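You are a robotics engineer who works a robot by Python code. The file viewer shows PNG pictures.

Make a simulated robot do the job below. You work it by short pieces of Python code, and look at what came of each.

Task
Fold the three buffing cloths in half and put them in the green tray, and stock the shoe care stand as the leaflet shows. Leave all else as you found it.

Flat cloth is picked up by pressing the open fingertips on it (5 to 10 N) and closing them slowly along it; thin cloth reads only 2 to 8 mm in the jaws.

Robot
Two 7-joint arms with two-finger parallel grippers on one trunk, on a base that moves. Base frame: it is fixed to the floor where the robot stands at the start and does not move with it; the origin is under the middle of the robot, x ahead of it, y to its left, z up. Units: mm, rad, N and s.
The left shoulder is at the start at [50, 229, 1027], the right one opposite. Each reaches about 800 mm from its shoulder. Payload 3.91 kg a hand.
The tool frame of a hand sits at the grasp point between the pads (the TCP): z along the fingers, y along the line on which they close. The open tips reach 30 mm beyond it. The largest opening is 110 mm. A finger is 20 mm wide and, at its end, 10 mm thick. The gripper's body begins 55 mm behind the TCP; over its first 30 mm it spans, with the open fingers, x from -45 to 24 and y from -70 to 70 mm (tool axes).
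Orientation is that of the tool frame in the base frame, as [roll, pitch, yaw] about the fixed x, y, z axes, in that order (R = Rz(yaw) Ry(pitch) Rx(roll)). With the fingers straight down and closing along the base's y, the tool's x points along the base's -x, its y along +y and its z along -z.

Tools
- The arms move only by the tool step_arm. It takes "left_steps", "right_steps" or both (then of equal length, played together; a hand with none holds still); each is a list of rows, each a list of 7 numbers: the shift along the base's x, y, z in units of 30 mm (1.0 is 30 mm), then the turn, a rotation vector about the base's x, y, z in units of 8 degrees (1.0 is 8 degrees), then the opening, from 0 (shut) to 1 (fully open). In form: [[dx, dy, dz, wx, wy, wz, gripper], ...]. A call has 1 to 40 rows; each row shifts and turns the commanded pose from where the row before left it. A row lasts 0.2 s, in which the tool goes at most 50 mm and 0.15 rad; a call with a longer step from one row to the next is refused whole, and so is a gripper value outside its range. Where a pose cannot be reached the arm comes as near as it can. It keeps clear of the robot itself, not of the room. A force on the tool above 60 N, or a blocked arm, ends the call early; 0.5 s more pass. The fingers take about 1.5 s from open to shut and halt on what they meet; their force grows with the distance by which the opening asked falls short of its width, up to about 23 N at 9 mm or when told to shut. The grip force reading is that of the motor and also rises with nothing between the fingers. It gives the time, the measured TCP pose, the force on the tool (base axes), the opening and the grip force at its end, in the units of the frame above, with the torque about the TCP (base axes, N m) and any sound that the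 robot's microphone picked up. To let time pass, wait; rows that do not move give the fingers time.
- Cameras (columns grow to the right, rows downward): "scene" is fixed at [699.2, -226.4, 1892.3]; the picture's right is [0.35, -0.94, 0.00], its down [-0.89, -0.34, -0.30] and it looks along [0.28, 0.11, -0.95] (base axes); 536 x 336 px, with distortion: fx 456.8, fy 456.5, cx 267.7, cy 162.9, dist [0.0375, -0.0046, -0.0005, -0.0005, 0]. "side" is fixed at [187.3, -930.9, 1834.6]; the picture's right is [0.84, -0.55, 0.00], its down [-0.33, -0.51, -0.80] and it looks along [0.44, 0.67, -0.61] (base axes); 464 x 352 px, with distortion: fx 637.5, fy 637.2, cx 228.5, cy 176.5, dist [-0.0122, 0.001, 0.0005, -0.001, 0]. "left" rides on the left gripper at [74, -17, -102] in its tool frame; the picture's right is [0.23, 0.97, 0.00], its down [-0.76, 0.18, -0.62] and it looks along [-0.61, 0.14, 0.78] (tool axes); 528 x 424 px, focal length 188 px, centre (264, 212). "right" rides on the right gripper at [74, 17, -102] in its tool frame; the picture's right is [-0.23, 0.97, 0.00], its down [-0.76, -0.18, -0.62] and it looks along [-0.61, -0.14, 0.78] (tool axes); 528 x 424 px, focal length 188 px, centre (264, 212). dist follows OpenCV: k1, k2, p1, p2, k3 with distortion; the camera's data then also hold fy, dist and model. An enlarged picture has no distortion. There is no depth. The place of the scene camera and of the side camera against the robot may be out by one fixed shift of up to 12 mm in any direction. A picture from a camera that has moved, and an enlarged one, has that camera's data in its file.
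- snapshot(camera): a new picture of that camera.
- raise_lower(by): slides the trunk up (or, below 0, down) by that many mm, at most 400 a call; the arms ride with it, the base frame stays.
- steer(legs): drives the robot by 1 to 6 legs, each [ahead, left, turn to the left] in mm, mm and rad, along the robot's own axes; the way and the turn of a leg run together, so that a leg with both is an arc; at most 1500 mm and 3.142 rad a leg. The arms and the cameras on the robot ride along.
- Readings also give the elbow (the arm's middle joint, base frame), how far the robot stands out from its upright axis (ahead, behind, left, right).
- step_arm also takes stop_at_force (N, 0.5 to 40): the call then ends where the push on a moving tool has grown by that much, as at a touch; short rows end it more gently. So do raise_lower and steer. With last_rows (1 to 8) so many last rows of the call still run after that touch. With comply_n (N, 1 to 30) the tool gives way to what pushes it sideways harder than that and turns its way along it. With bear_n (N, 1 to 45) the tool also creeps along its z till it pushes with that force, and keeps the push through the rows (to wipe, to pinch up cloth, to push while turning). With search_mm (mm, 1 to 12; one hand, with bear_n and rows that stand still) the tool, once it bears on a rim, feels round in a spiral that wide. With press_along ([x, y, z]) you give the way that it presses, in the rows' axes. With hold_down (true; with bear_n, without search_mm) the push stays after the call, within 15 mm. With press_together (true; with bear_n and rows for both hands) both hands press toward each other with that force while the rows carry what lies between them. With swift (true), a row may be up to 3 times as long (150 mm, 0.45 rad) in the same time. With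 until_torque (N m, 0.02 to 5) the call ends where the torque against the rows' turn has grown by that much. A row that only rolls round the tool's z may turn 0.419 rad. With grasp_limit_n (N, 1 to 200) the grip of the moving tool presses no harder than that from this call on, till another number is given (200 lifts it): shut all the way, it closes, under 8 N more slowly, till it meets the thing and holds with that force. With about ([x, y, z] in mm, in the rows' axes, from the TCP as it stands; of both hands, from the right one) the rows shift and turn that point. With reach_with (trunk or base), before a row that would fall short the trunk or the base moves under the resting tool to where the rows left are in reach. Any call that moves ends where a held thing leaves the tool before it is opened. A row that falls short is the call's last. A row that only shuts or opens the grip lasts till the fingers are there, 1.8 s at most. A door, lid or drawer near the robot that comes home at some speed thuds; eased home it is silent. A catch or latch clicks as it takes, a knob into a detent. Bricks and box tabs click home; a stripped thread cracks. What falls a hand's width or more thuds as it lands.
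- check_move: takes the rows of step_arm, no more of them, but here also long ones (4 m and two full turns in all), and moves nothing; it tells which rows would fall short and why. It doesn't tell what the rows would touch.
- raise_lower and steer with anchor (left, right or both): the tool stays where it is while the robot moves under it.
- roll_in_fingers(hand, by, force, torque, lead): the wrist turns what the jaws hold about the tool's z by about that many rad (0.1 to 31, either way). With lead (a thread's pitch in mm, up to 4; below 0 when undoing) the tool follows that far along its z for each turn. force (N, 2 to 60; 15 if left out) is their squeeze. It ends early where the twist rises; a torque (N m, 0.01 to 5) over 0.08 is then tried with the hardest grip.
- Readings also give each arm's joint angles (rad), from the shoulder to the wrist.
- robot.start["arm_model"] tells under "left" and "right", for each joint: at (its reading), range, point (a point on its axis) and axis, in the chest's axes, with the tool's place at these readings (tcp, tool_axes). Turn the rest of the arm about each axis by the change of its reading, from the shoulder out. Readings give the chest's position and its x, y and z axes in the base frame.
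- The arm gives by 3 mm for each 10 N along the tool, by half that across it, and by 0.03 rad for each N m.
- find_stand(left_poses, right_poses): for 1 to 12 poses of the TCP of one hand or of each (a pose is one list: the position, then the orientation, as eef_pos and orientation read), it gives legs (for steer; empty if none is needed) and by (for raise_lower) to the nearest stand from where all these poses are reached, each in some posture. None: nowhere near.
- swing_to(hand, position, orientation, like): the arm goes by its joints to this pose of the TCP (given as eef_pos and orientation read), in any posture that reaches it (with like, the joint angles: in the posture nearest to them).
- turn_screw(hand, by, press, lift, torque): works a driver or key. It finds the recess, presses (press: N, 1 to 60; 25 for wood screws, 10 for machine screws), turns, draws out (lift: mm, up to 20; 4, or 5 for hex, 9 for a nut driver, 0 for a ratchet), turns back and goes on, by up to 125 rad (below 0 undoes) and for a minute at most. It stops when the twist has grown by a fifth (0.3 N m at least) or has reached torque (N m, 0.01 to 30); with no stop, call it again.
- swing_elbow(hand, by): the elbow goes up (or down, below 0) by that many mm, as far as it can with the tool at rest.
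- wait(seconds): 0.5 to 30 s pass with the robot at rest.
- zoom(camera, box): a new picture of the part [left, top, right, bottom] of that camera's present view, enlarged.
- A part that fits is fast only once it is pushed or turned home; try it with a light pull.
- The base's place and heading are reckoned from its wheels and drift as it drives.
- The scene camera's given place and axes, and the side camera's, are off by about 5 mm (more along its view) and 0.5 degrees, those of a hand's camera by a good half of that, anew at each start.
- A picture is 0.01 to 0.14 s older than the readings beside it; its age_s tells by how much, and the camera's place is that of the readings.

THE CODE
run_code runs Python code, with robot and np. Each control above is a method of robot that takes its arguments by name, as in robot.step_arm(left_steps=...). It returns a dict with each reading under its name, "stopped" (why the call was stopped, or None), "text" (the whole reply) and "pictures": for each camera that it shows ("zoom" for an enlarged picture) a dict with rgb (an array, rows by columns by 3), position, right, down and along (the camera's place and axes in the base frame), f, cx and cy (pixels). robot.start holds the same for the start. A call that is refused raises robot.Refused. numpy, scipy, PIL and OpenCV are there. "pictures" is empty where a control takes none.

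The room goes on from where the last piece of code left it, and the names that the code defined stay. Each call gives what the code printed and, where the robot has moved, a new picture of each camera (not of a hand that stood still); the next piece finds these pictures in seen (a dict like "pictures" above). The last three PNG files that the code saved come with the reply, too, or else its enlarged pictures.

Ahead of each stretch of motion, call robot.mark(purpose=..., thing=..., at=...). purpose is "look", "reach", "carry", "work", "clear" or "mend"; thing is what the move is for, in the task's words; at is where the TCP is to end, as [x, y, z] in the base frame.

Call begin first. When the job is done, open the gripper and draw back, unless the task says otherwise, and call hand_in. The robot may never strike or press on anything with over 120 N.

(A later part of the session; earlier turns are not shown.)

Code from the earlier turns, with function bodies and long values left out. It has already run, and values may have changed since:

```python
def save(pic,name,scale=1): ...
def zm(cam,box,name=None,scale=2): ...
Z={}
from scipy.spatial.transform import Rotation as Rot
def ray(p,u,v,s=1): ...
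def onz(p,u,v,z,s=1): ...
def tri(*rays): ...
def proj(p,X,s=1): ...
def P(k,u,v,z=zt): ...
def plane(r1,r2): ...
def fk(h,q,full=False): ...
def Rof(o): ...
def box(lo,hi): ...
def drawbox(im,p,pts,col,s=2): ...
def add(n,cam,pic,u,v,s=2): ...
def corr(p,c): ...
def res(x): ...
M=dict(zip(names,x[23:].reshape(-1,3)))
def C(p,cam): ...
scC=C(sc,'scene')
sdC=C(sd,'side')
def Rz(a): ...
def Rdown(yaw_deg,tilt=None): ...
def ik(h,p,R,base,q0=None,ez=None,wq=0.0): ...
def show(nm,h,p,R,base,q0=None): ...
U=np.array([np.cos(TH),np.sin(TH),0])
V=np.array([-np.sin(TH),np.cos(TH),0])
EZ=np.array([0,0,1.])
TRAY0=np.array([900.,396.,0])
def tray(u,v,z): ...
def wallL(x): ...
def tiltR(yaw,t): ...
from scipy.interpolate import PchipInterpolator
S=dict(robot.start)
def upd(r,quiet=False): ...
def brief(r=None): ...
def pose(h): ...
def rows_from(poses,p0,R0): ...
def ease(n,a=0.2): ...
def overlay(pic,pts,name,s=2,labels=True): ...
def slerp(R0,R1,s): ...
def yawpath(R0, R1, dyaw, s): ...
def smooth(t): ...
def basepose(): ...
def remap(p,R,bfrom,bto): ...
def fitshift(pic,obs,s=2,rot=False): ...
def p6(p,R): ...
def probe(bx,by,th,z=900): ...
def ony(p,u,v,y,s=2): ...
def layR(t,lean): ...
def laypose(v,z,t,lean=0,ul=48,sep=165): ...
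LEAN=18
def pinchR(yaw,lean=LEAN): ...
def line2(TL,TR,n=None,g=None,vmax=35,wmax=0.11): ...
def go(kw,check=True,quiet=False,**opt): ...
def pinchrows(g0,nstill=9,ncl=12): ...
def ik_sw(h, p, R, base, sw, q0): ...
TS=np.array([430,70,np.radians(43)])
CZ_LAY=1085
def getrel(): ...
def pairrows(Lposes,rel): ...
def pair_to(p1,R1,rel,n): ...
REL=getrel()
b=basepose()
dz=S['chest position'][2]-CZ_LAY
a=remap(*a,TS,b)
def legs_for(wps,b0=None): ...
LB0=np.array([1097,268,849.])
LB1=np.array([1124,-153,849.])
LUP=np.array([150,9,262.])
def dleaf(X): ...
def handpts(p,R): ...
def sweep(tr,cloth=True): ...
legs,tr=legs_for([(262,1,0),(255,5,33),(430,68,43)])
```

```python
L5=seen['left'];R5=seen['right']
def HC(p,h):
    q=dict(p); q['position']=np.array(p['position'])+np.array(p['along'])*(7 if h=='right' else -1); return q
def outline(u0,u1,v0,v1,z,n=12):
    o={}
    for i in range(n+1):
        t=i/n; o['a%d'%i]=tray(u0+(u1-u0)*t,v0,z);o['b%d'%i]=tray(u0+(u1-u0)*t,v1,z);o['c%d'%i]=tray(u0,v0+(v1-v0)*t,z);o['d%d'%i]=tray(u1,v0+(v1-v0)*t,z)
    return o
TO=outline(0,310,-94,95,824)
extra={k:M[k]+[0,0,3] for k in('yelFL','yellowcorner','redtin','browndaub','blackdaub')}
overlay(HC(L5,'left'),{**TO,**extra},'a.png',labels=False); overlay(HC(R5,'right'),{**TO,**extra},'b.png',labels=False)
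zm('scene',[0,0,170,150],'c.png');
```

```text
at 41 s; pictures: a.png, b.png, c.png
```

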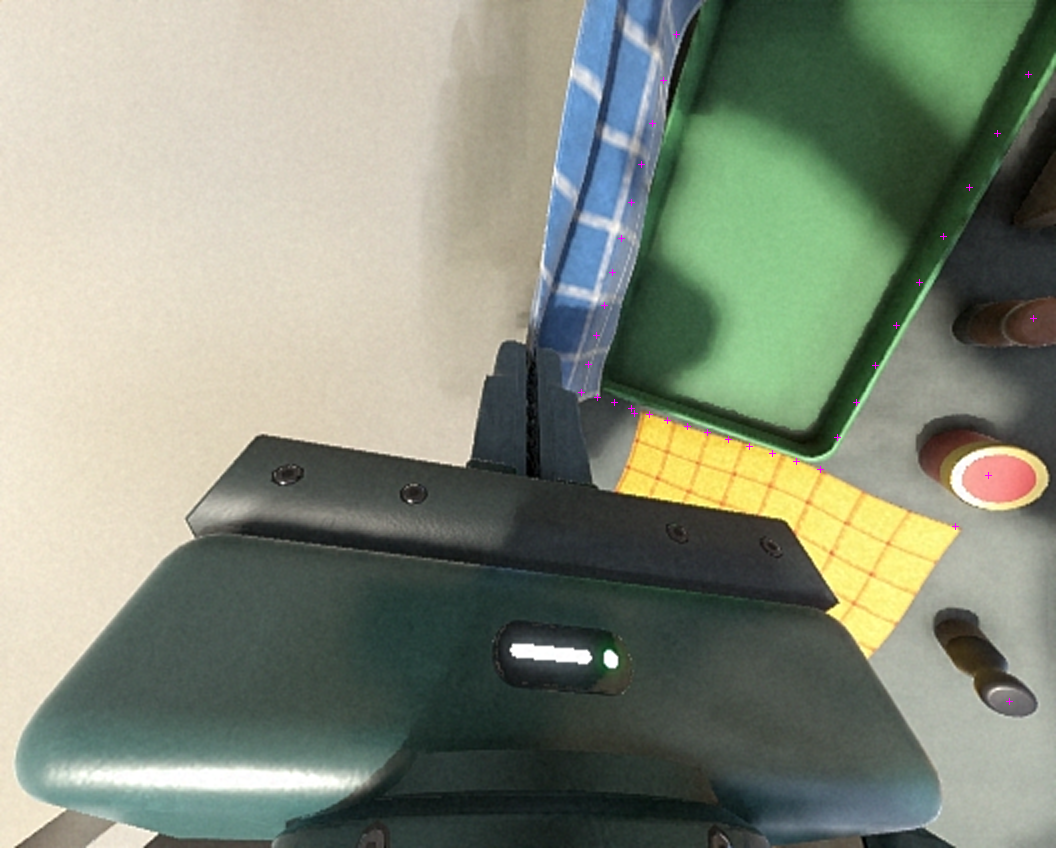

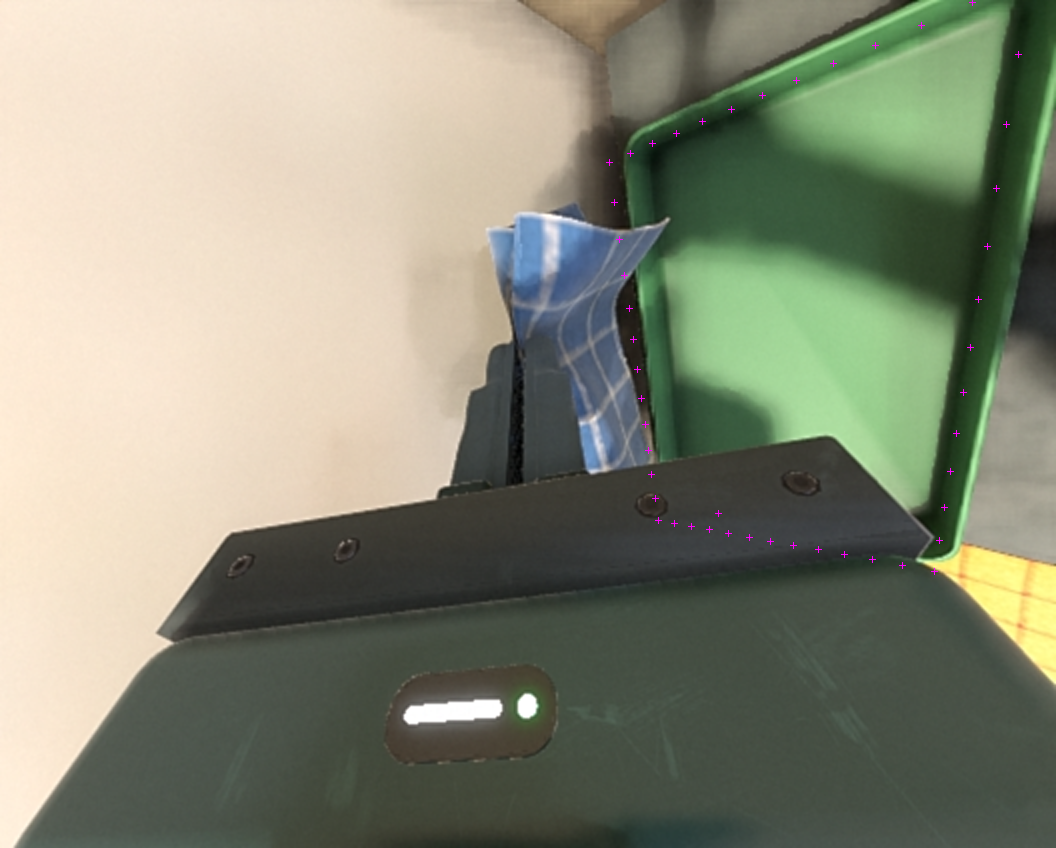

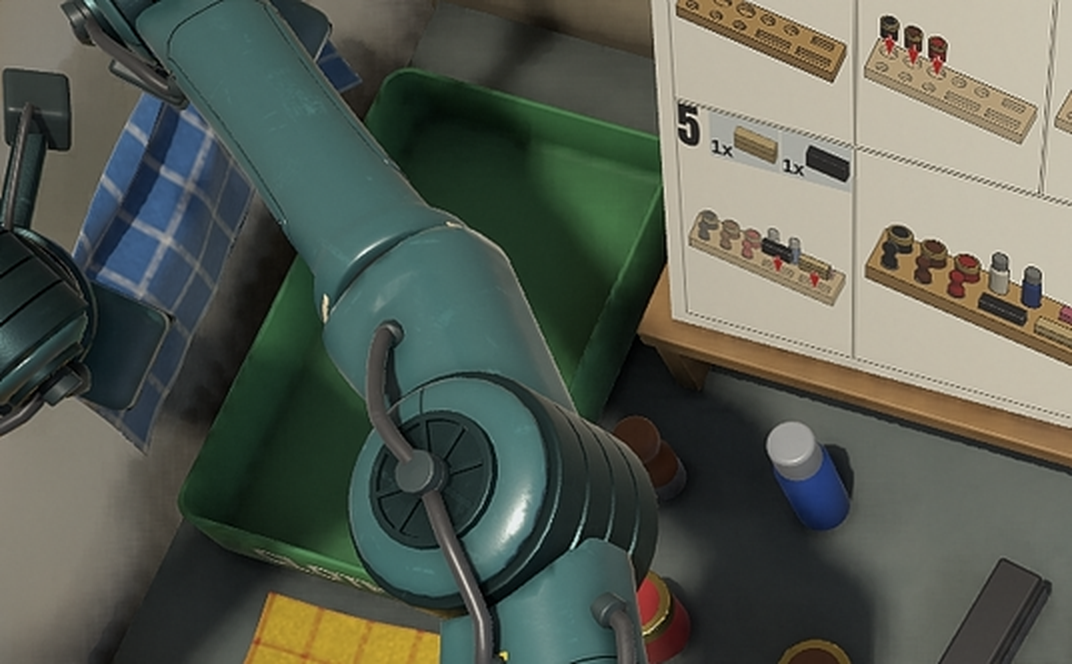

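```python
zc=C(zm('scene',[0,0,170,150]),'scene')
def uvz(X): X=np.array(X); return np.array([(X-TRAY0)@U,(X-TRAY0)@V,X[2]]).round(1)
l5,r5=HC(L5,'left'),HC(R5,'right')
print('NR rim corner',uvz(tri(ray(l5,827,459,2),ray(r5,952,560,2))[0]))
for zr in (822,828):
    print(zr,'L near',[uvz(onz(l5,*q,zr,2)) for q in[(610,392),(800,460)]],'right',[uvz(onz(l5,*q,zr,2)) for q in[(845,435),(1054,55)]],'left',[uvz(onz(l5,*q,zr,2)) for q in[(697,25),(668,110)]])
    print(zr,'R left',[uvz(onz(r5,*q,zr,2)) for q in[(626,165),(657,460)]],'far',[uvz(onz(r5,*q,zr,2)) for q in[(645,128),(915,2)]],'right',[uvz(onz(r5,*q,zr,2)) for q in[(1054,45),(962,540)]])
print('wall/table',[uvz(onz(r5,*q,778,2)) for q in[(606,50),(612,140)]])
for nm,a,b_ in[('near bottom',ray(l5,600,397,2),ray(zc,145,455,2)),('far bottom',ray(r5,669,219,2),ray(zc,361,82,2))]:
    X,e=tri(a,b_); print(nm,uvz(X),e)
for h in('left','right'): p,R=pose(h); print(h,'tip',uvz(p+30*R[:,2]))
def onzq(p,q,z): return uvz(onz(p,*q,z,2))
print('bottom edge at z 903',[onzq(l5,q,903) for q in[(600,397),(630,280),(655,150),(680,30)]],[onzq(r5,q,903) for q in[(669,219),(617,290),(654,455),(577,203)]])
```

```text
NR rim corner [   6.3 -100.   816.1]
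822 L near [array([  7.3,  69.5, 822. ]), array([  1.3, -80.8, 822. ])] right [array([ 28., -98., 822.]), array([ 241.2, -100.4,  822. ])] left [array([263.5,  82.8, 822. ]), array([215.7,  86.6, 822. ])]
822 R left [array([304.4,  83.5, 822. ]), array([ 66.7,  88.6, 822. ])] far [array([320.6,  67.6, 822. ]), array([320.1, -60.1, 822. ])] right [array([ 283. , -104.3,  822. ]), array([  26.9, -104.4,  822. ])]
828 L near [array([  8.6,  68.2, 828. ]), array([  2.7, -79.4, 828. ])] right [array([ 28.9, -96.3, 828. ]), array([238.2, -98.6, 828. ])] left [array([260.1,  81.2, 828. ]), array([213.2,  84.9, 828. ])]
828 R left [array([303.1,  81.2, 828. ]), array([ 70.1,  86.2, 828. ])] far [array([319. ,  65.6, 828. ]), array([318.5, -59.5, 828. ])] right [array([ 282.1, -102.8,  828. ]), array([  31., -103.,  828.])]
wall/table [array([391.3, 104.5, 778. ]), array([334.8, 109. , 778. ])]
near bottom [ 13.6  63.2 901.4] [7.2, 7.2]
far bottom [249.1  36.6 916.6] [8.7, 8.7]
left tip [  47.2   62.4 1013. ]
right tip [ 212.2   58.4 1014.4]
bottom edge at z 903 [array([ 19.2,  57.2, 903. ]), array([ 94.4,  59.1, 903. ]), array([162.5,  65.5, 903. ]), array([215.6,  69.5, 903. ])] [array([255.7,  33.8, 903. ]), array([226.5,  67.5, 903. ]), array([116. ,  58.2, 903. ]), array([278.5,  84.1, 903. ])]
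at 41 s; pictures: 118_zoom.png
```

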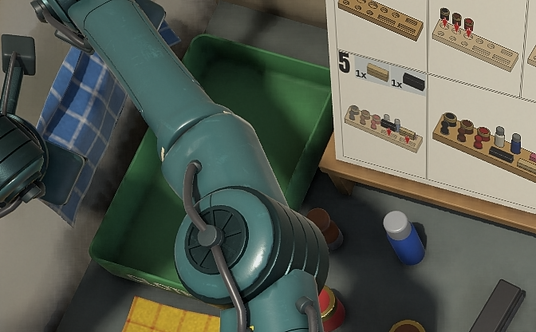

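```python
def laypath(keys,n,rel,ul):
    # keys: (v,z,tilt) of the left fingertips; starts from the present pose
    p0,R0=pose('left'); t0=uvz(p0+30*R0[:,2])
    K=np.array([[t0[0],t0[1],keys[0][1],keys[0][2]]]+[[ul,v,z,t] for v,z,t in keys[1:]],float)
    d=np.r_[0,np.cumsum(np.linalg.norm(np.diff(K[:,:3],axis=0),axis=1))]; f=PchipInterpolator(d/d[-1],K)
    rest=Rot.from_matrix(R0@layR(keys[0][2],LEAN).T).as_rotvec(); out=[]
    for s_ in ease(n,0.15):
        u,v,z,t=f(s_); R=Rot.from_rotvec(rest*(1-smooth(s_*3))).as_matrix()@layR(t,LEAN); out.append((tray(u,v,z)-30*R[:,2],R,0.))
    return out
for drop in (60,75):
    keys=[(62,1013-drop,32),(50,925,32),(47,892,31),(24,877,28),(0,857,25),(-22,835,22),(-42,812,18),(-58,796,14)]
    Lp=laypath(keys,24,REL,54)
    print(drop,robot.check_move(**pairrows([(p+drop*EZ,R,g) for p,R,g in Lp],REL))['text'])
```

```text
60 every row is in reach
75 every row is in reach
at 41 s; pictures: scene, side
```

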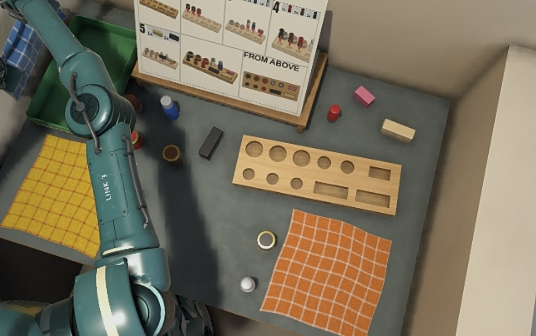

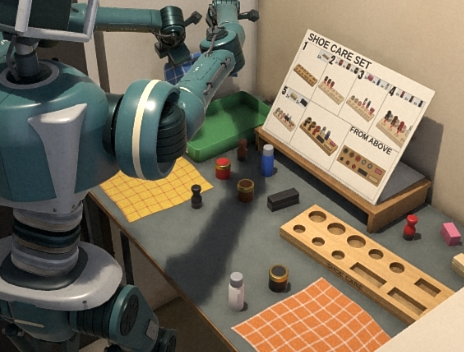

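```python
def toolray(pic,h,u,v,s=2):
    p,R=pose(h); o,d=ray(pic,u,v,s); return R.T@(o-p),R.T@d
for pic,h,qs in[(l5,'left',[(260,436),(785,520),(188,520),(838,603),(15,760),(942,790)]),(r5,'right',[(232,535),(832,437),(160,632),(933,538)])]:
    for q in qs:
        o,d=toolray(pic,h,*q); print(h,q,(o+d*(20-o[0])/d[0]).round(),(o+d*(24-o[0])/d[0]).round())
s4=C(Z['s4'],'scene'); d7=C(Z['d7'],'side')
print('leafBL',uvz(M['leafBL']),'bench',uvz(M['benchL']),'dauber',uvz(M['browndaub']))
print('bench from left cam',uvz(onz(l5,1015,225,778,2)), 'dauber',uvz(onz(l5,1040,320,838,2)))
def onv(p,q,v,s=2):
    o,d=ray(p,*q,s); return uvz(o+d*((v-(o-TRAY0)@V)/(d@V)))
print('leaflet edge (if v const)',onv(sdC,(617,58),-141),onv(sdC,(526,256),-141),onv(scC,(267,0),-141))
def onplane(p,q,s=2):
    n=np.cross(LB1-LB0,LUP);o,d=ray(p,*q,s); return uvz(o+d*((LB0-o)@n)/(d@n))
print('on plane',onplane(sdC,(617,58)),onplane(scC,(267,0)),onplane(scC,(283,147)))
OFF=7*U-8*V
for v,t in[(-58,14),(-56,8),(-54,3),(-52,0)]:
    R=layR(t,LEAN); p=tray(54,v,796)-30*R[:,2]; pr=p+R@REL[0]
    edge=[pr+R@np.array([x,y,z]) for x in(-45,-10,24) for y in(-64,64) for z in(-55,-70,-85,-105)]
    print(v,t,min(round(dleaf(x-OFF)) for x in edge),uvz(pr+R@np.array([24,64,-55])),uvz(pr+R@np.array([24,64,-105])),uvz(p+R@np.array([-45,64,-55])))
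```

```text
left (260, 436) [ 20. -55. -50.] [ 24. -52. -54.]
left (785, 520) [ 20.  55. -50.] [ 24.  50. -54.]
left (188, 520) [ 20. -55. -69.] [ 24. -52. -72.]
left (838, 603) [ 20.  55. -69.] [ 24.  50. -71.]
left (15, 760) [ 20. -52. -95.] [ 24. -50. -96.]
left (942, 790) [ 20.  52. -94.] [ 24.  47. -95.]
right (232, 535) [ 20. -57. -52.] [ 24. -51. -55.]
right (832, 437) [ 20.  56. -51.] [ 24.  53. -55.]
right (160, 632) [ 20. -57. -70.] [ 24. -52. -73.]
right (933, 538) [ 20.  56. -70.] [ 24.  53. -72.]
leafBL [ 188.6 -143.1  846.7] bench [ 176.2 -124.5  840.4] dauber [ 118.1 -143.3  834.4]
bench from left cam [ 176.7 -137.6  778. ] dauber [ 117.6 -145.9  838. ]
leaflet edge (if v const) [ 338.5 -141.  1107.2] [ 193.1 -141.   847. ] [ 281.2 -141.  1013.9]
on plane [ 337.  -142.5 1108.2] [ 282.1 -140.2 1012.5] [ 187.2 -148.9  847. ]
-58 14 4 [ 215.7 -142.4  868.1] [ 200.3 -153.9  914.2] [ -15.1 -136.3  845.5]
-56 8 16 [ 215.7 -132.4  876.5] [ 200.3 -139.   923.6] [ -15.1 -128.7  853.4]
-54 3 25 [ 215.7 -123.1  882.9] [ 200.3 -125.6  930.3] [ -15.1 -121.4  859.5]
-52 0 32 [ 215.7 -116.4  886.4] [ 200.3 -116.4  933.9] [ -15.1 -116.   862.9]
at 41 s; pictures: none, as the robot has not moved
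```

```python
robot.mark(purpose='carry',thing='blue buffing cloth',at=[948,340,825])
upd(robot.raise_lower(by=-70),quiet=True)
p,R=pose('left'); z0=(p+30*R[:,2])[2]
keys=[(62,z0,32),(51,922,32),(47,892,31),(24,877,27),(0,857,22),(-22,835,17),(-42,812,12),(-57,796,8)]
go(pairrows(laypath(keys,22,REL,54),REL))
zm('scene',[0,0,170,150],'c.png');
```

```text
left p [949.  337.3 824.1] o [-171.7  -17.8    1.2] w 2.4 g 22.4 F [0.9, -0.7, 3.7] el [ 605.  353. 1078.] q [ 1.41 -0.4  -1.88  0.56 -1.69  1.06  0.36]
right p [1113.4  348.8  828.3] o [-171.   -17.9    1.4] w 2.9 g 23.0 F [-0.5, 2.4, 3.9] el [ 885.   88. 1095.] q [ 1.49  0.26 -2.05  0.56 -1.38  0.94  1.03]
t 47.9 base [426.5, 67.3, 0.731] chest [426.7, 66.5, 1129.8] out [730.0, 300.0, 300.0, 360.0]
  >> ["left joints allow a turn about the tool's z of: [3.316, -2.618]", "right joints allow a turn about the tool's z of: [1.92, -4.014]"]
at 48 s; pictures: scene, right, left, side, c.png
```

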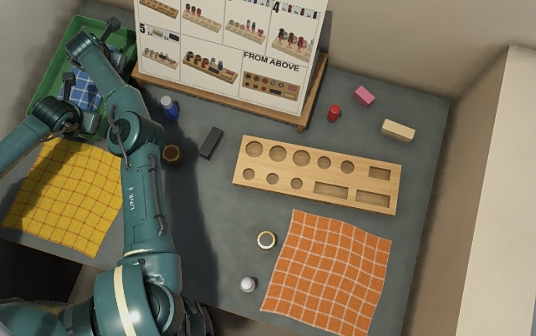

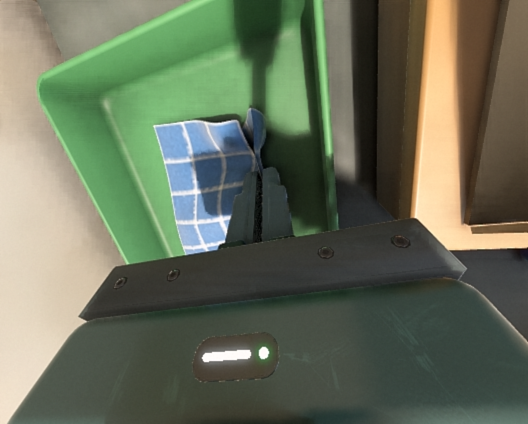

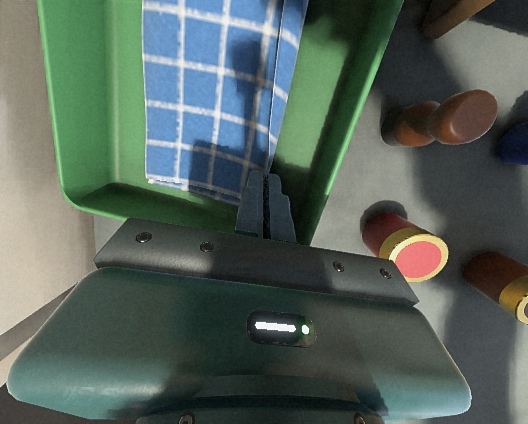

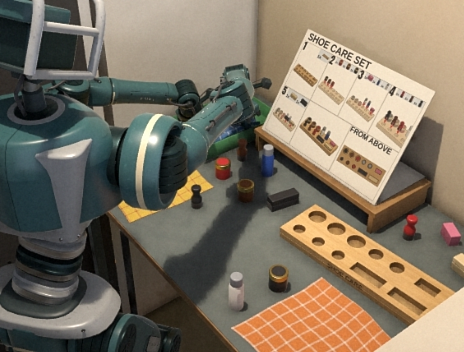

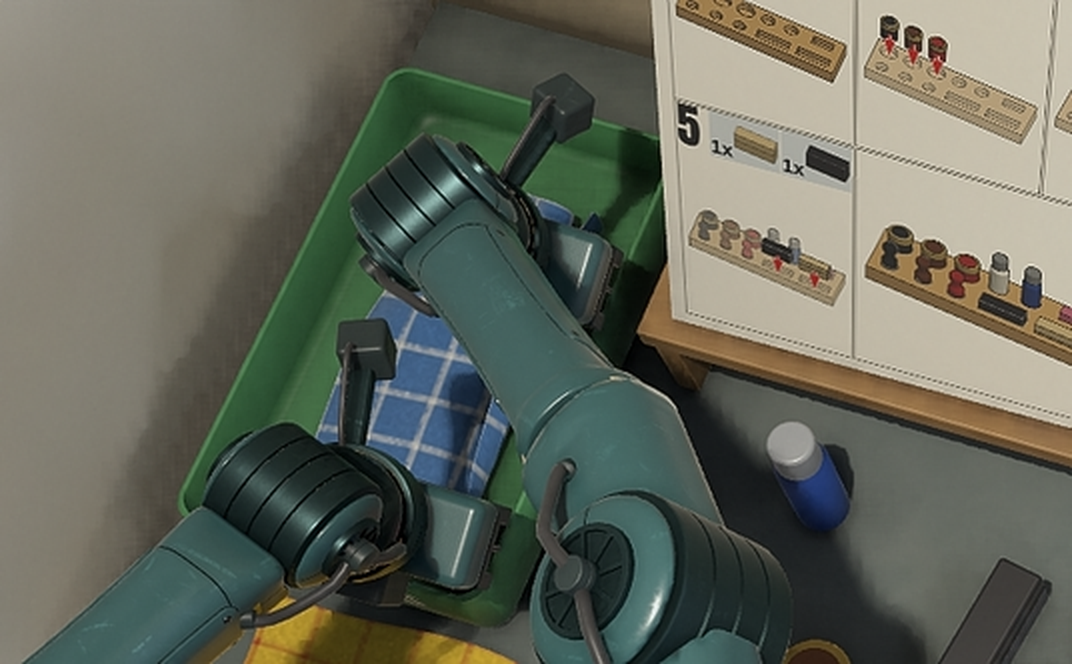

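```python
robot.mark(purpose='clear',thing='blue buffing cloth',at=[945,385,960])
def clearpath(rel,gmid=0.22,gend=0.52,n=12):
    p0,R0=pose('left'); t0=uvz(p0+30*R0[:,2]); out=[]
    for dz_,g in[(2,gmid*0.5),(4,gmid),(6,gmid),(12,gmid)]: out.append((p0+dz_*EZ,R0,g))
    K=np.array([[t0[0],t0[1],t0[2]+12,8],[t0[0],t0[1]+3,850,12],[48,10,900,24],[46,45,925,30]]); d=np.r_[0,np.cumsum(np.linalg.norm(np.diff(K[:,:3],axis=0),axis=1))]; f=PchipInterpolator(d/d[-1],K)
    rest=Rot.from_matrix(R0@layR(8,LEAN).T).as_rotvec()
    for s_ in ease(n,0.2):
        u,v,z,t=f(s_); R=Rot.from_rotvec(rest*(1-s_)).as_matrix()@layR(t,LEAN); out.append((tray(u,v,z)-30*R[:,2],R,gmid+(gend-gmid)*smooth((s_-0.3)/0.6)))
    return out
go(pairrows(clearpath(REL,n=9),REL))
zm('scene',[0,0,170,150],'c.png'); save(robot.snapshot(camera='left')['pictures']['left'],'a.png',2); save(robot.snapshot(camera='right')['pictures']['right'],'b.png',2)
```

```text
left p [934.8 429.8 948.6] o [-148.5  -15.3   -5.8] w 58.1 g 0.1 F [0.6, -0.6, 1.5] el [ 593.  395. 1161.] q [ 1.7  -0.26 -1.97  0.81 -1.79  1.26  0.41]
right p [1099.8  437.2  947.6] o [-149.1  -15.2   -5.2] w 55.7 g 0.0 F [0.0, 0.1, -0.6] el [ 882.   95. 1136.] q [ 1.61  0.24 -1.87  0.57 -1.29  0.85  1.06]
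t 51.1 base [426.5, 67.3, 0.731] chest [427.3, 66.6, 1129.8] out [790.0, 300.0, 300.0, 350.0]
  >> ["left joints allow a turn about the tool's z of: [3.316, -2.618]", "right joints allow a turn about the tool's z of: [1.92, -4.014]"]
at 51 s; pictures: scene, right, left, side, c.png, a.png, b.png
```

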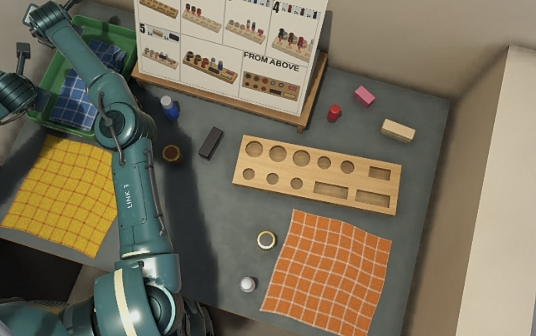

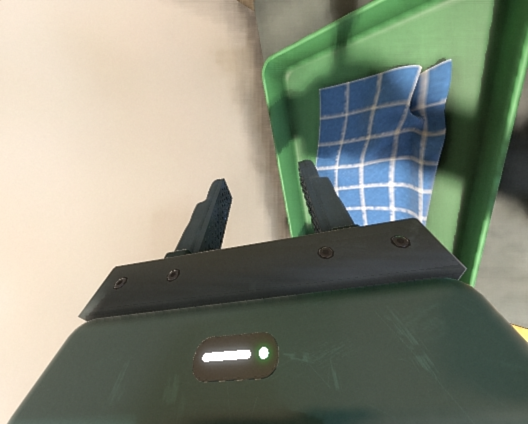

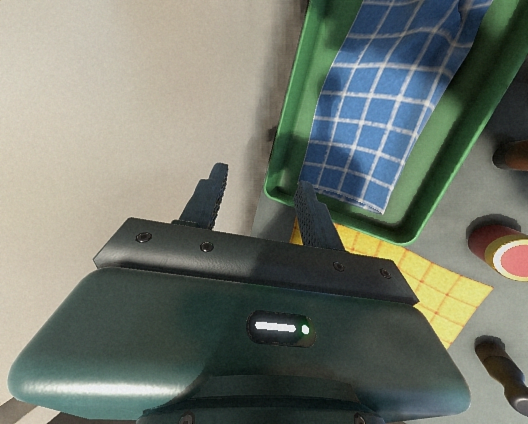

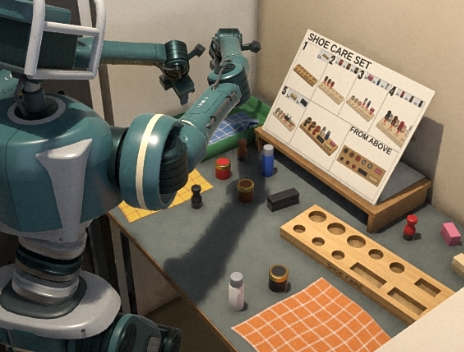

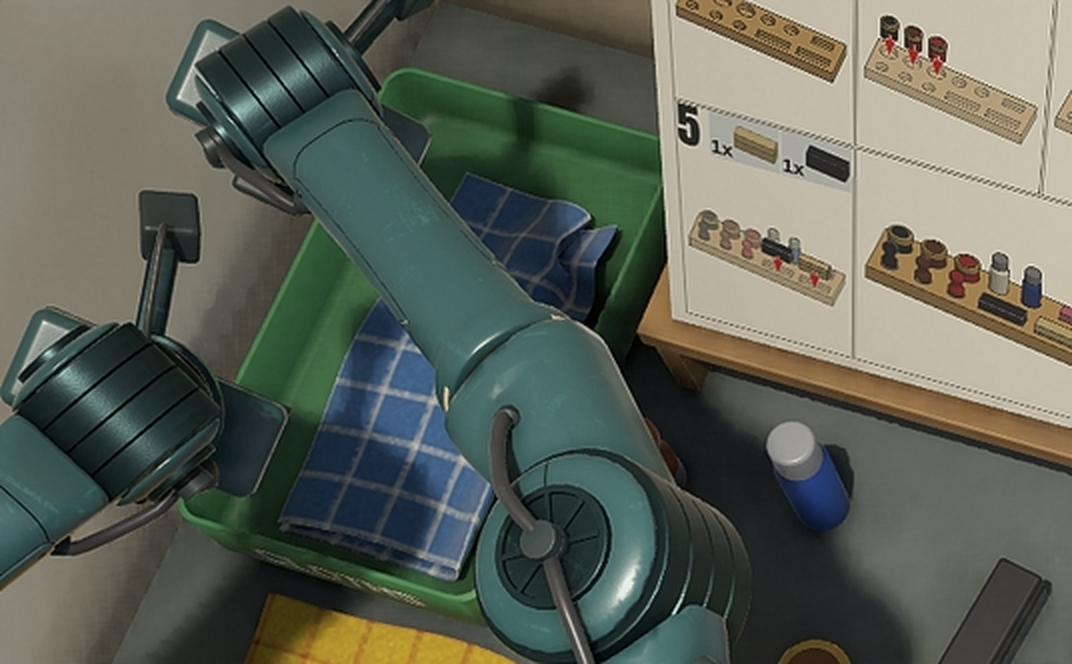

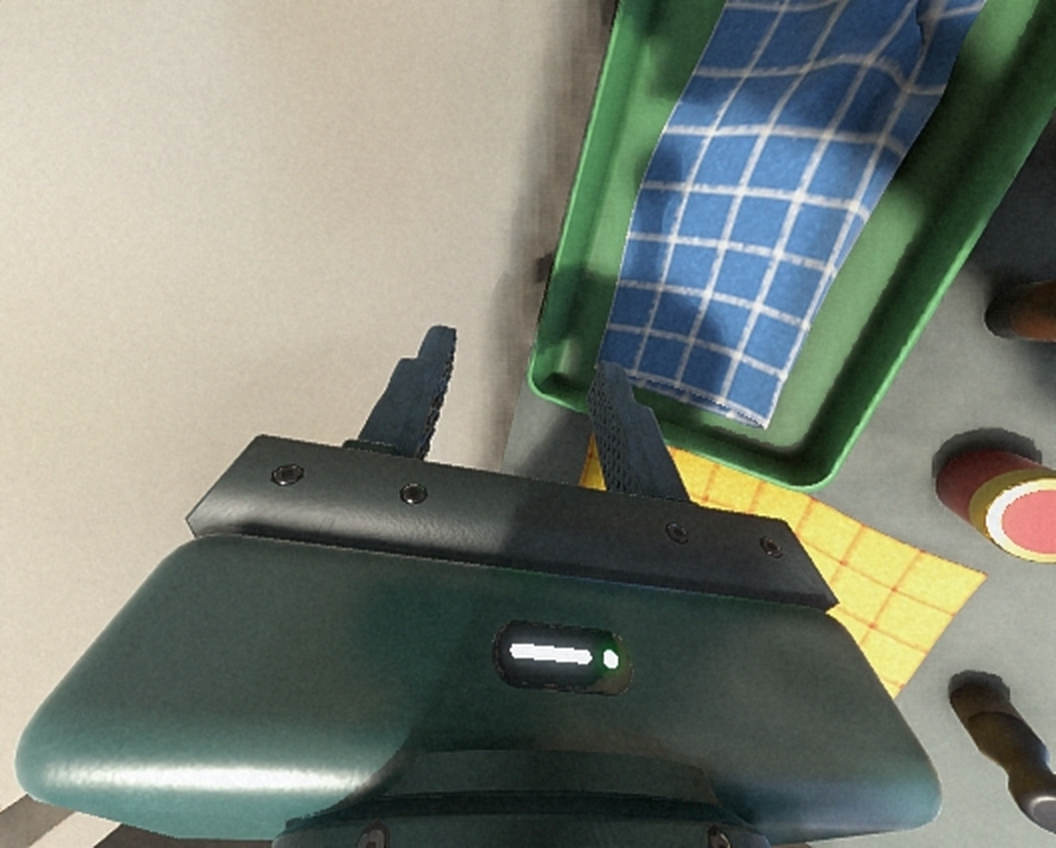

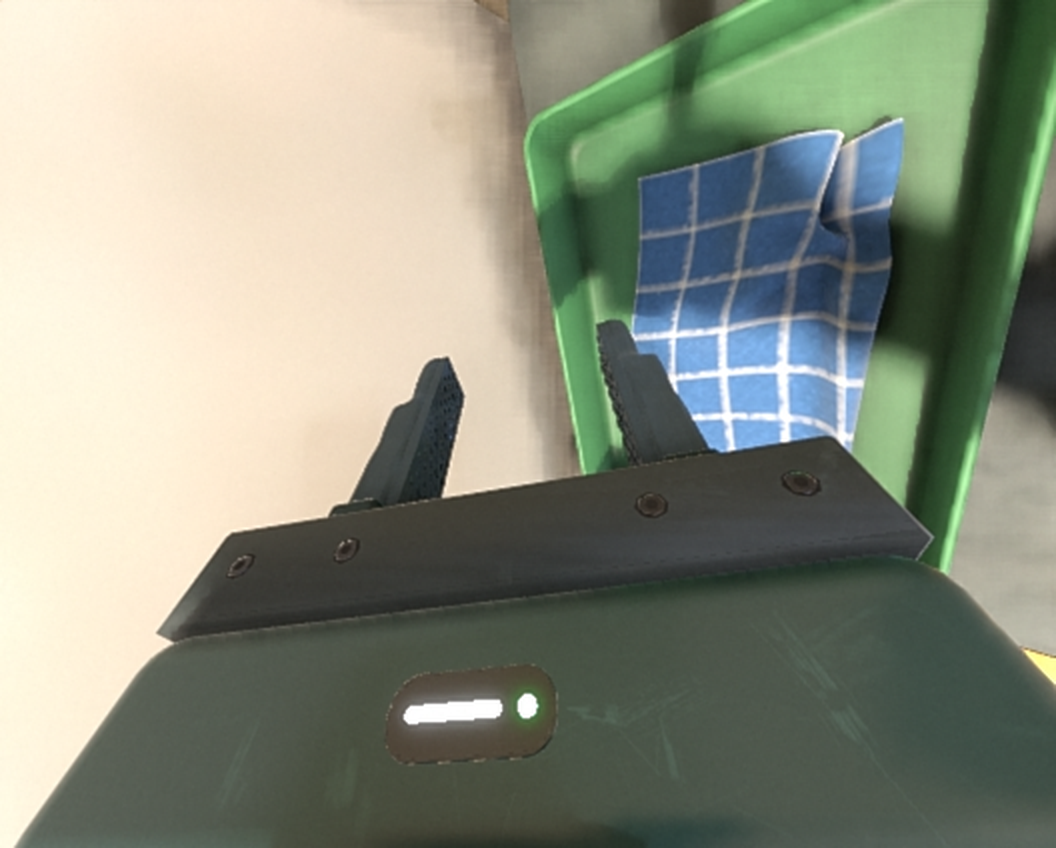

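```python
legs,tr=legs_for([(200,-20,42.3)]); print(legs,sweep(tr,False))
robot.mark(purpose='reach',thing='yellow buffing cloth',at=[662,311,811])
upd(robot.steer(legs=legs))
L6=seen6=None
L6=robot.snapshot(camera='left')['pictures']['left'];R6=robot.snapshot(camera='right')['pictures']['right']
YP={k:M[k]+[0,0,5] for k in('yelFL','yellowcorner','yelNL','yelNR','redtin','blackdaub')}
overlay(HC(L6,'left'),YP,'a.png'); overlay(HC(R6,'right'),YP,'b.png'); zm('side',[155,80,285,170],'c.png');
```

```text
[[-226.37209285299676, 88.9973463921915, -0.0006506863818818154]] {'leaflet': (80, 'righthand'), 'wallL': (44, 'leftelbow'), 'wallR': (754, 'rightwrist')}
left p [705.6 342.6 948.4] o [-148.6  -15.4   -5.8] w 58.1 g 0.1 F [0.7, -0.7, 1.7] el [ 364.  308. 1161.] q [ 1.7  -0.26 -1.97  0.81 -1.79  1.26  0.41]
right p [870.4 349.7 948.2] o [-149.2  -15.2   -5.3] w 55.7 g 0.0 F [-0.3, 0.1, -0.6] el [ 653.    8. 1136.] q [ 1.61  0.24 -1.87  0.58 -1.29  0.85  1.06]
t 53.1 base [197.6, -18.4, 0.743] chest [197.9, -20.1, 1129.6] out [790.0, 300.0, 300.0, 350.0]
at 53 s; pictures: scene, right, left, side, a.png, b.png, c.png
```

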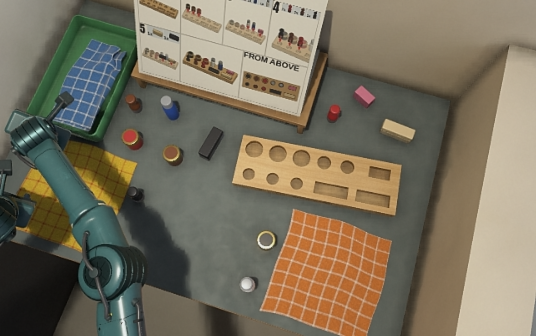

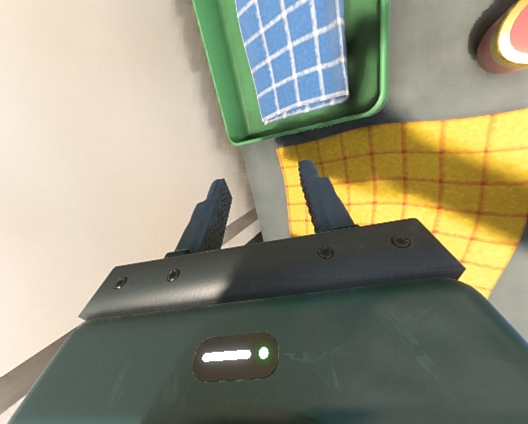

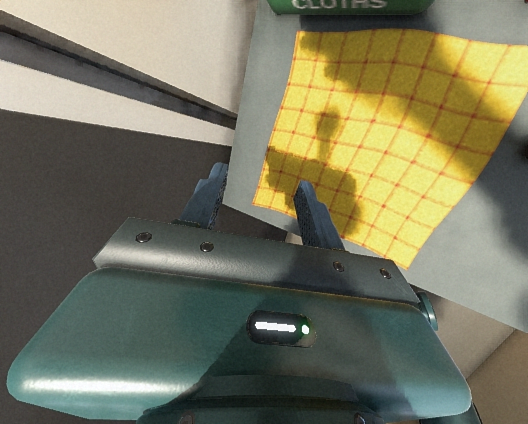

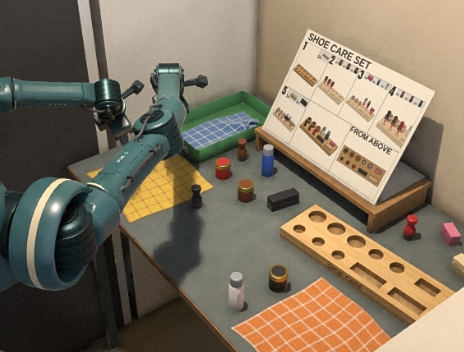

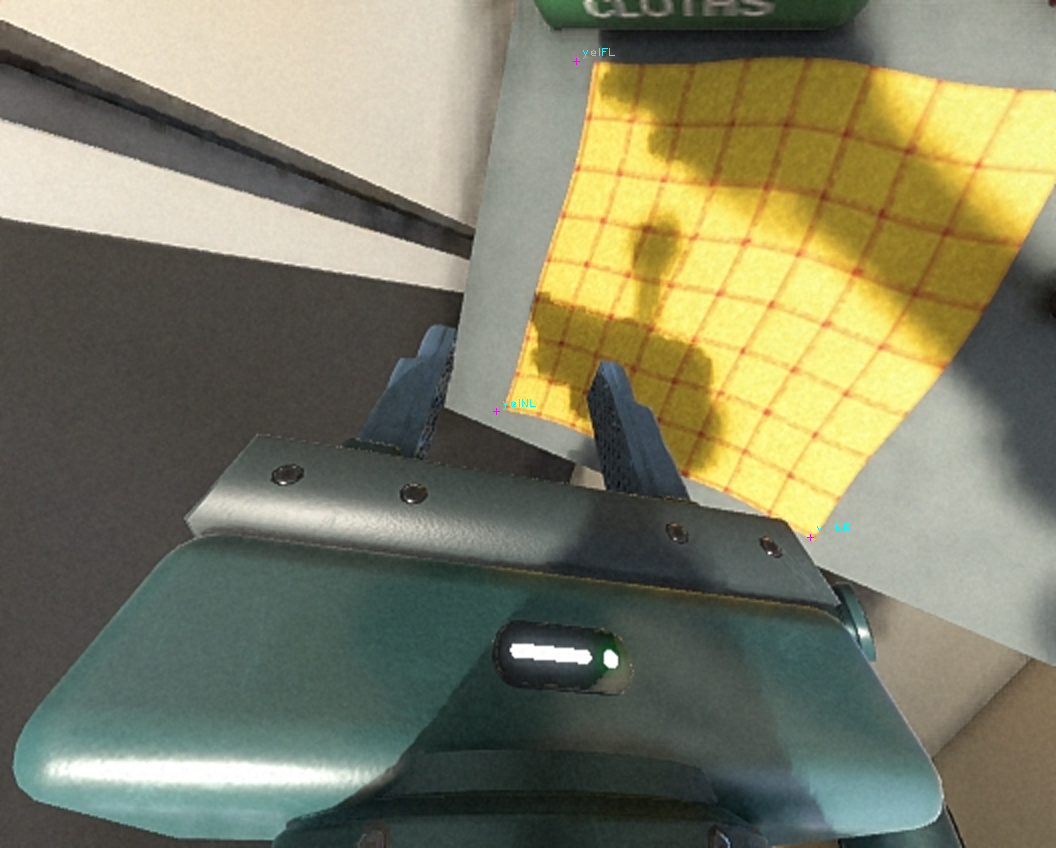

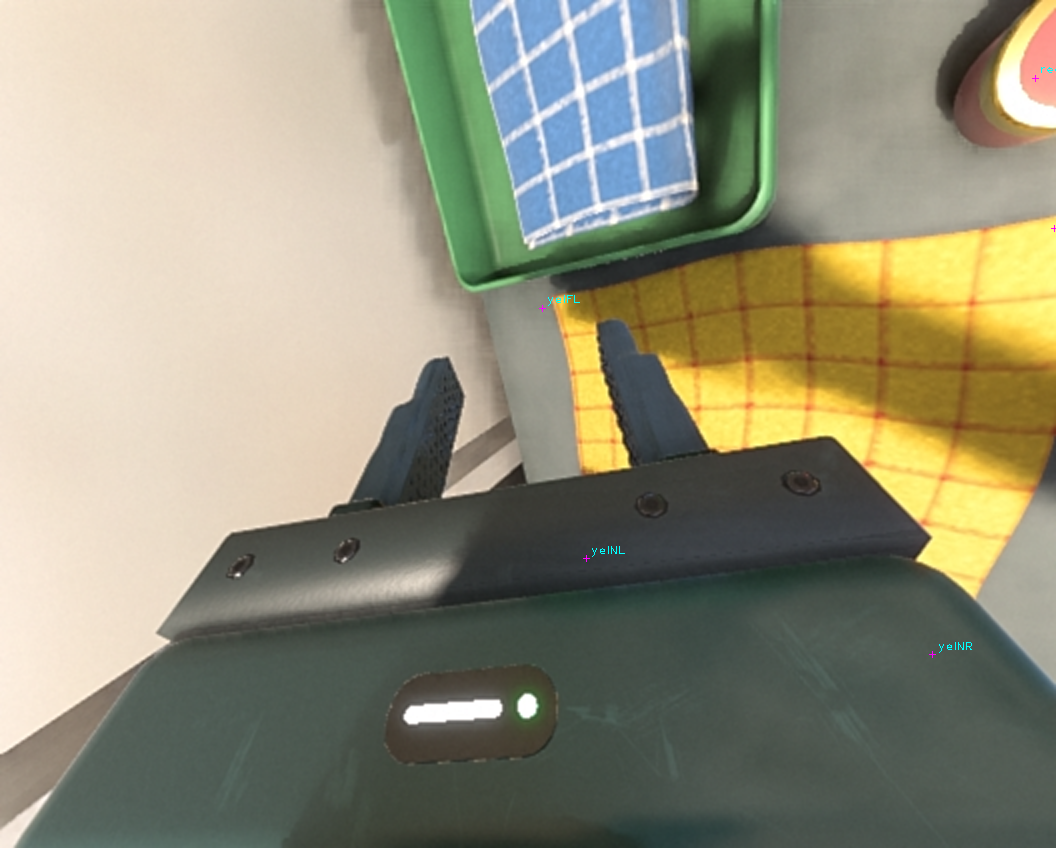

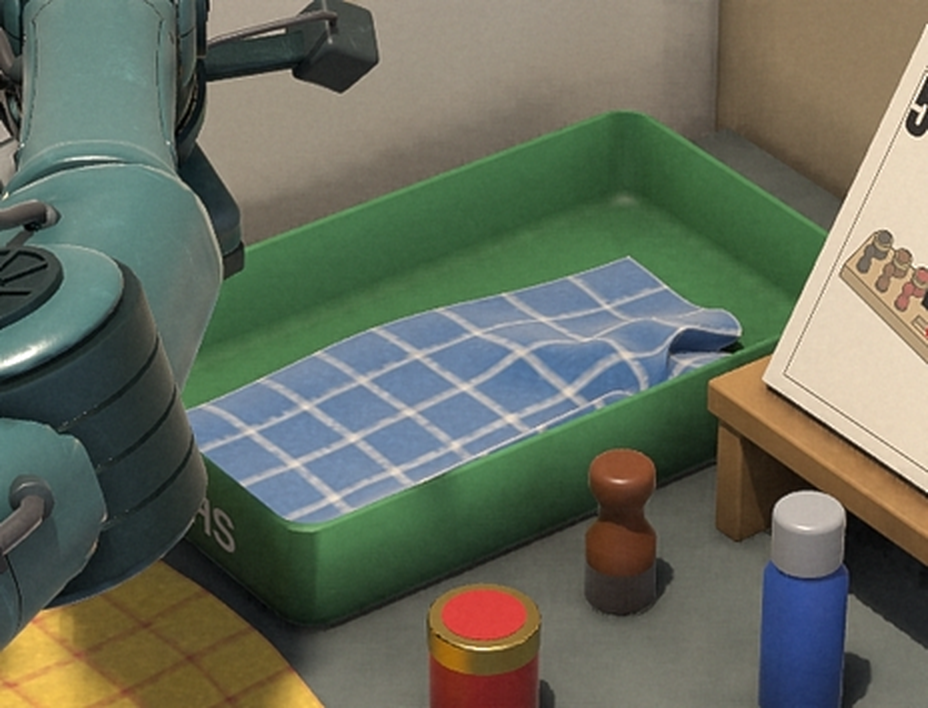

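```python
l6,r6=HC(L6,'left'),HC(R6,'right')
print([onz(l6,*q,779,2).round(1)[:2] for q in[(808,58),(790,123),(767,187),(746,241),(724,291),(702,338),(677,383)]])
print('L corners',[onz(l6,*q,779,2).round(1)[:2] for q in[(592,63),(504,408),(812,539)]])
print([onz(r6,*q,781,2).round(1)[:2] for q in[(740,252),(745,307),(748,361),(753,410),(554,293)]])
```

```text
[array([890.7, 311. ]), array([861.9, 306.1]), array([830.4, 303.5]), array([801.2, 302. ]), array([771.3, 301.9]), array([740.3, 302.5]), array([706.9, 305.6])]
L corners [array([881. , 433.3]), array([636.5, 429.9]), array([640.3, 187.4])]
[array([900.8, 308.9]), array([870.6, 305. ]), array([838.1, 301.9]), array([806. , 297.5]), array([892. , 431.1])]
at 53 s; pictures: none, as the robot has not moved
```

```python
Rp_=pinchR(180.5); G0=0.40
tipL=np.array([673,307,789.]);tipR=np.array([849,306.5,791.])
go(line2((tipL-30*Rp_[:,2],Rp_,G0),(tipR-30*Rp_[:,2],Rp_,G0),n=9))
zm('left',[150,60,390,270],'a.png');zm('right',[150,60,390,270],'b.png');
```

```text
CHECK: right hand would fall short: row 8 (row 8: joint 4 at its end (1 is at the shoulder); short by 17.0 mm and 0.07 rad; the last pose is in reach with the trunk moved by -150.0 mm; with reach_with the robot looks for a place from which the rows are in reach)
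at 53 s; pictures: scene, side, a.png, b.png
```

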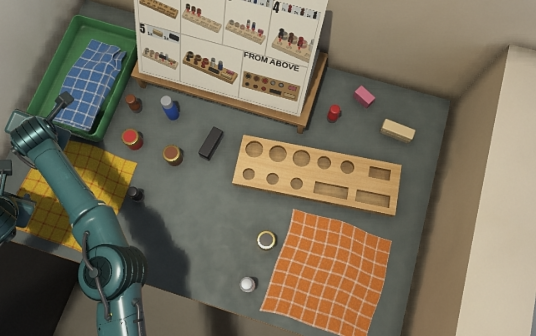

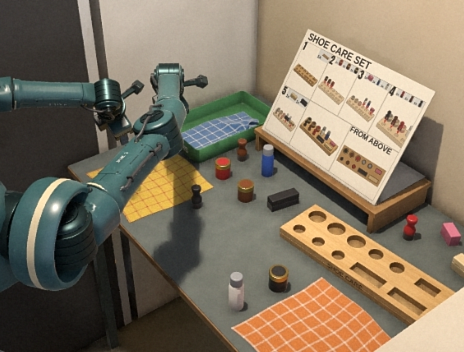

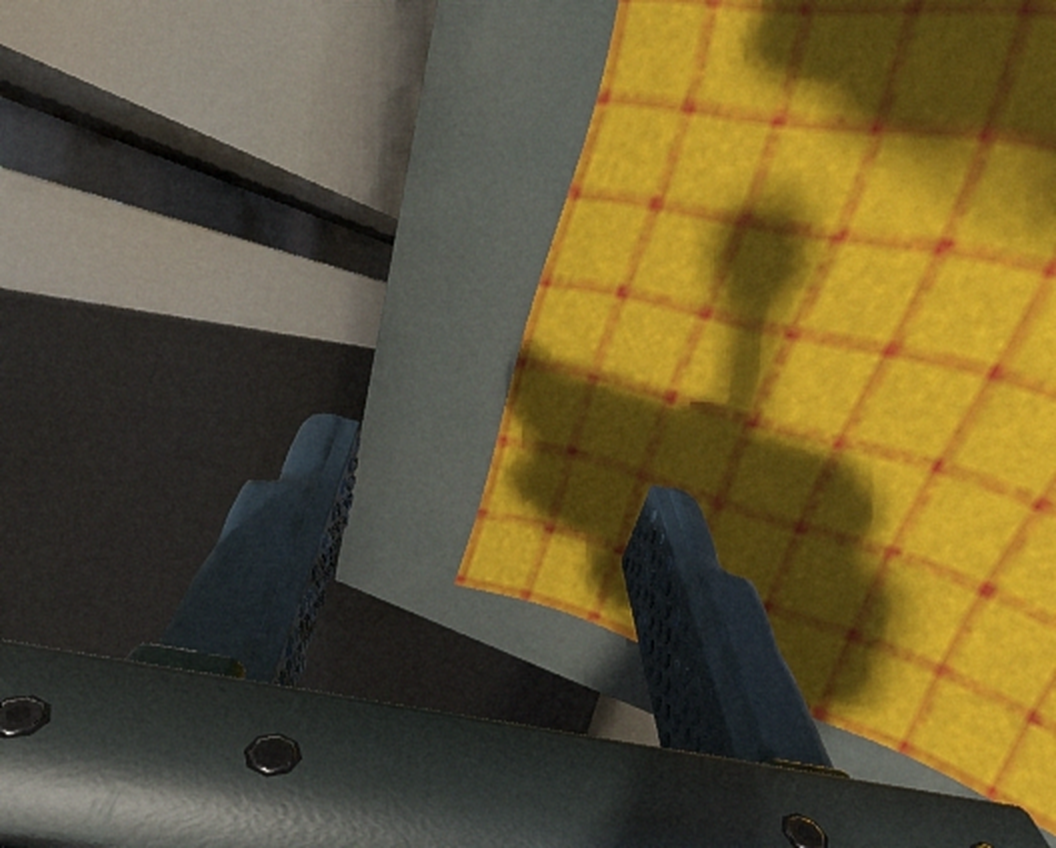

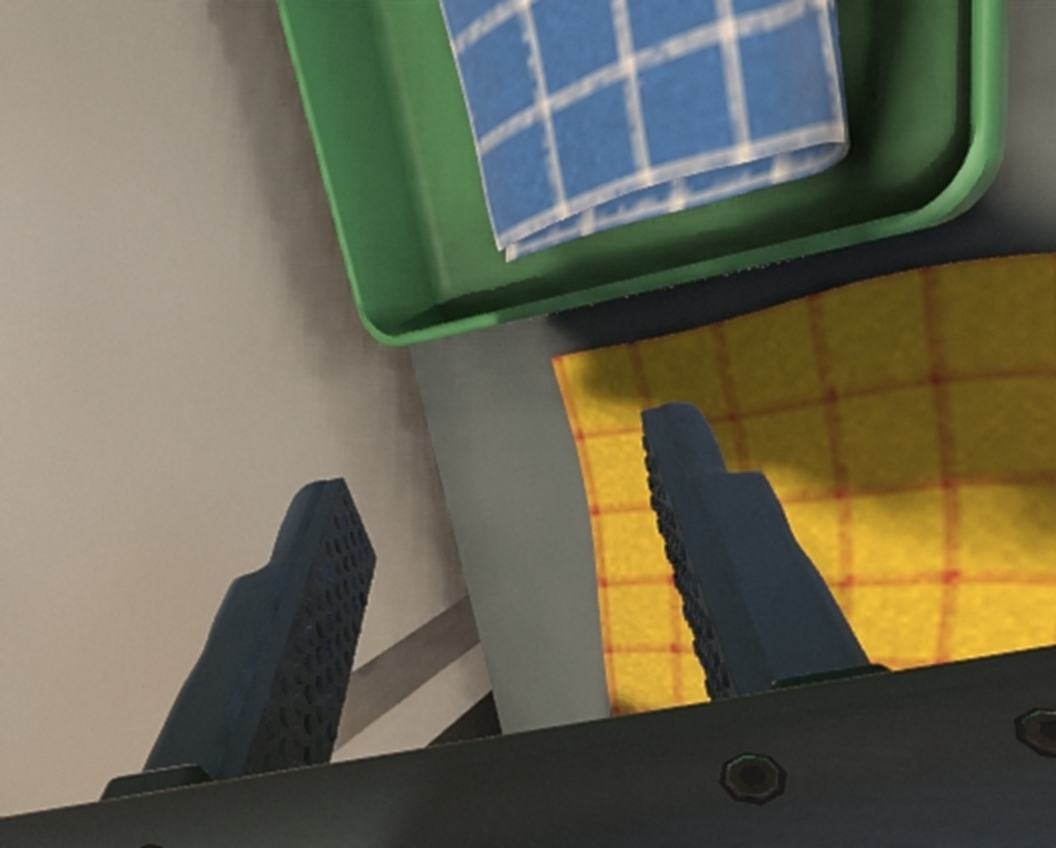

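```python
b=basepose(); legs,tr=legs_for([(b[0]+42,b[1]+2,np.degrees(b[2]))])
upd(robot.steer(legs=legs),quiet=True)
go(line2((tipL-30*Rp_[:,2],Rp_,G0),(tipR-30*Rp_[:,2],Rp_,G0),n=9))
zm('left',[150,60,390,270],'a.png');zm('right',[150,60,390,270],'b.png');
```

```text
left p [663.7 306.4 817.6] o [-179.9  -18.     0.7] w 43.0 g 0.1 F [1.0, 0.2, 1.5] el [ 339.  406. 1097.] q [ 1.49  0.12 -1.89  1.28 -1.72  0.96  0.52]
right p [840.2 305.9 819.7] o [179.9 -17.9   0.6] w 43.7 g 0.1 F [-0.4, 0.2, -0.2] el [ 668.   46. 1101.] q [ 1.51  0.09 -2.12  0.64 -1.47  1.11  1.34]
t 56.7 base [241.2, -20.1, 0.736] chest [240.3, -17.5, 1129.6] out [700.0, 300.0, 320.0, 310.0]
  >> ["left joints allow a turn about the tool's z of: [3.491, -2.967]", "right joints allow a turn about the tool's z of: [1.571, -4.363]"]
at 57 s; pictures: scene, right, left, side, a.png, b.png
```

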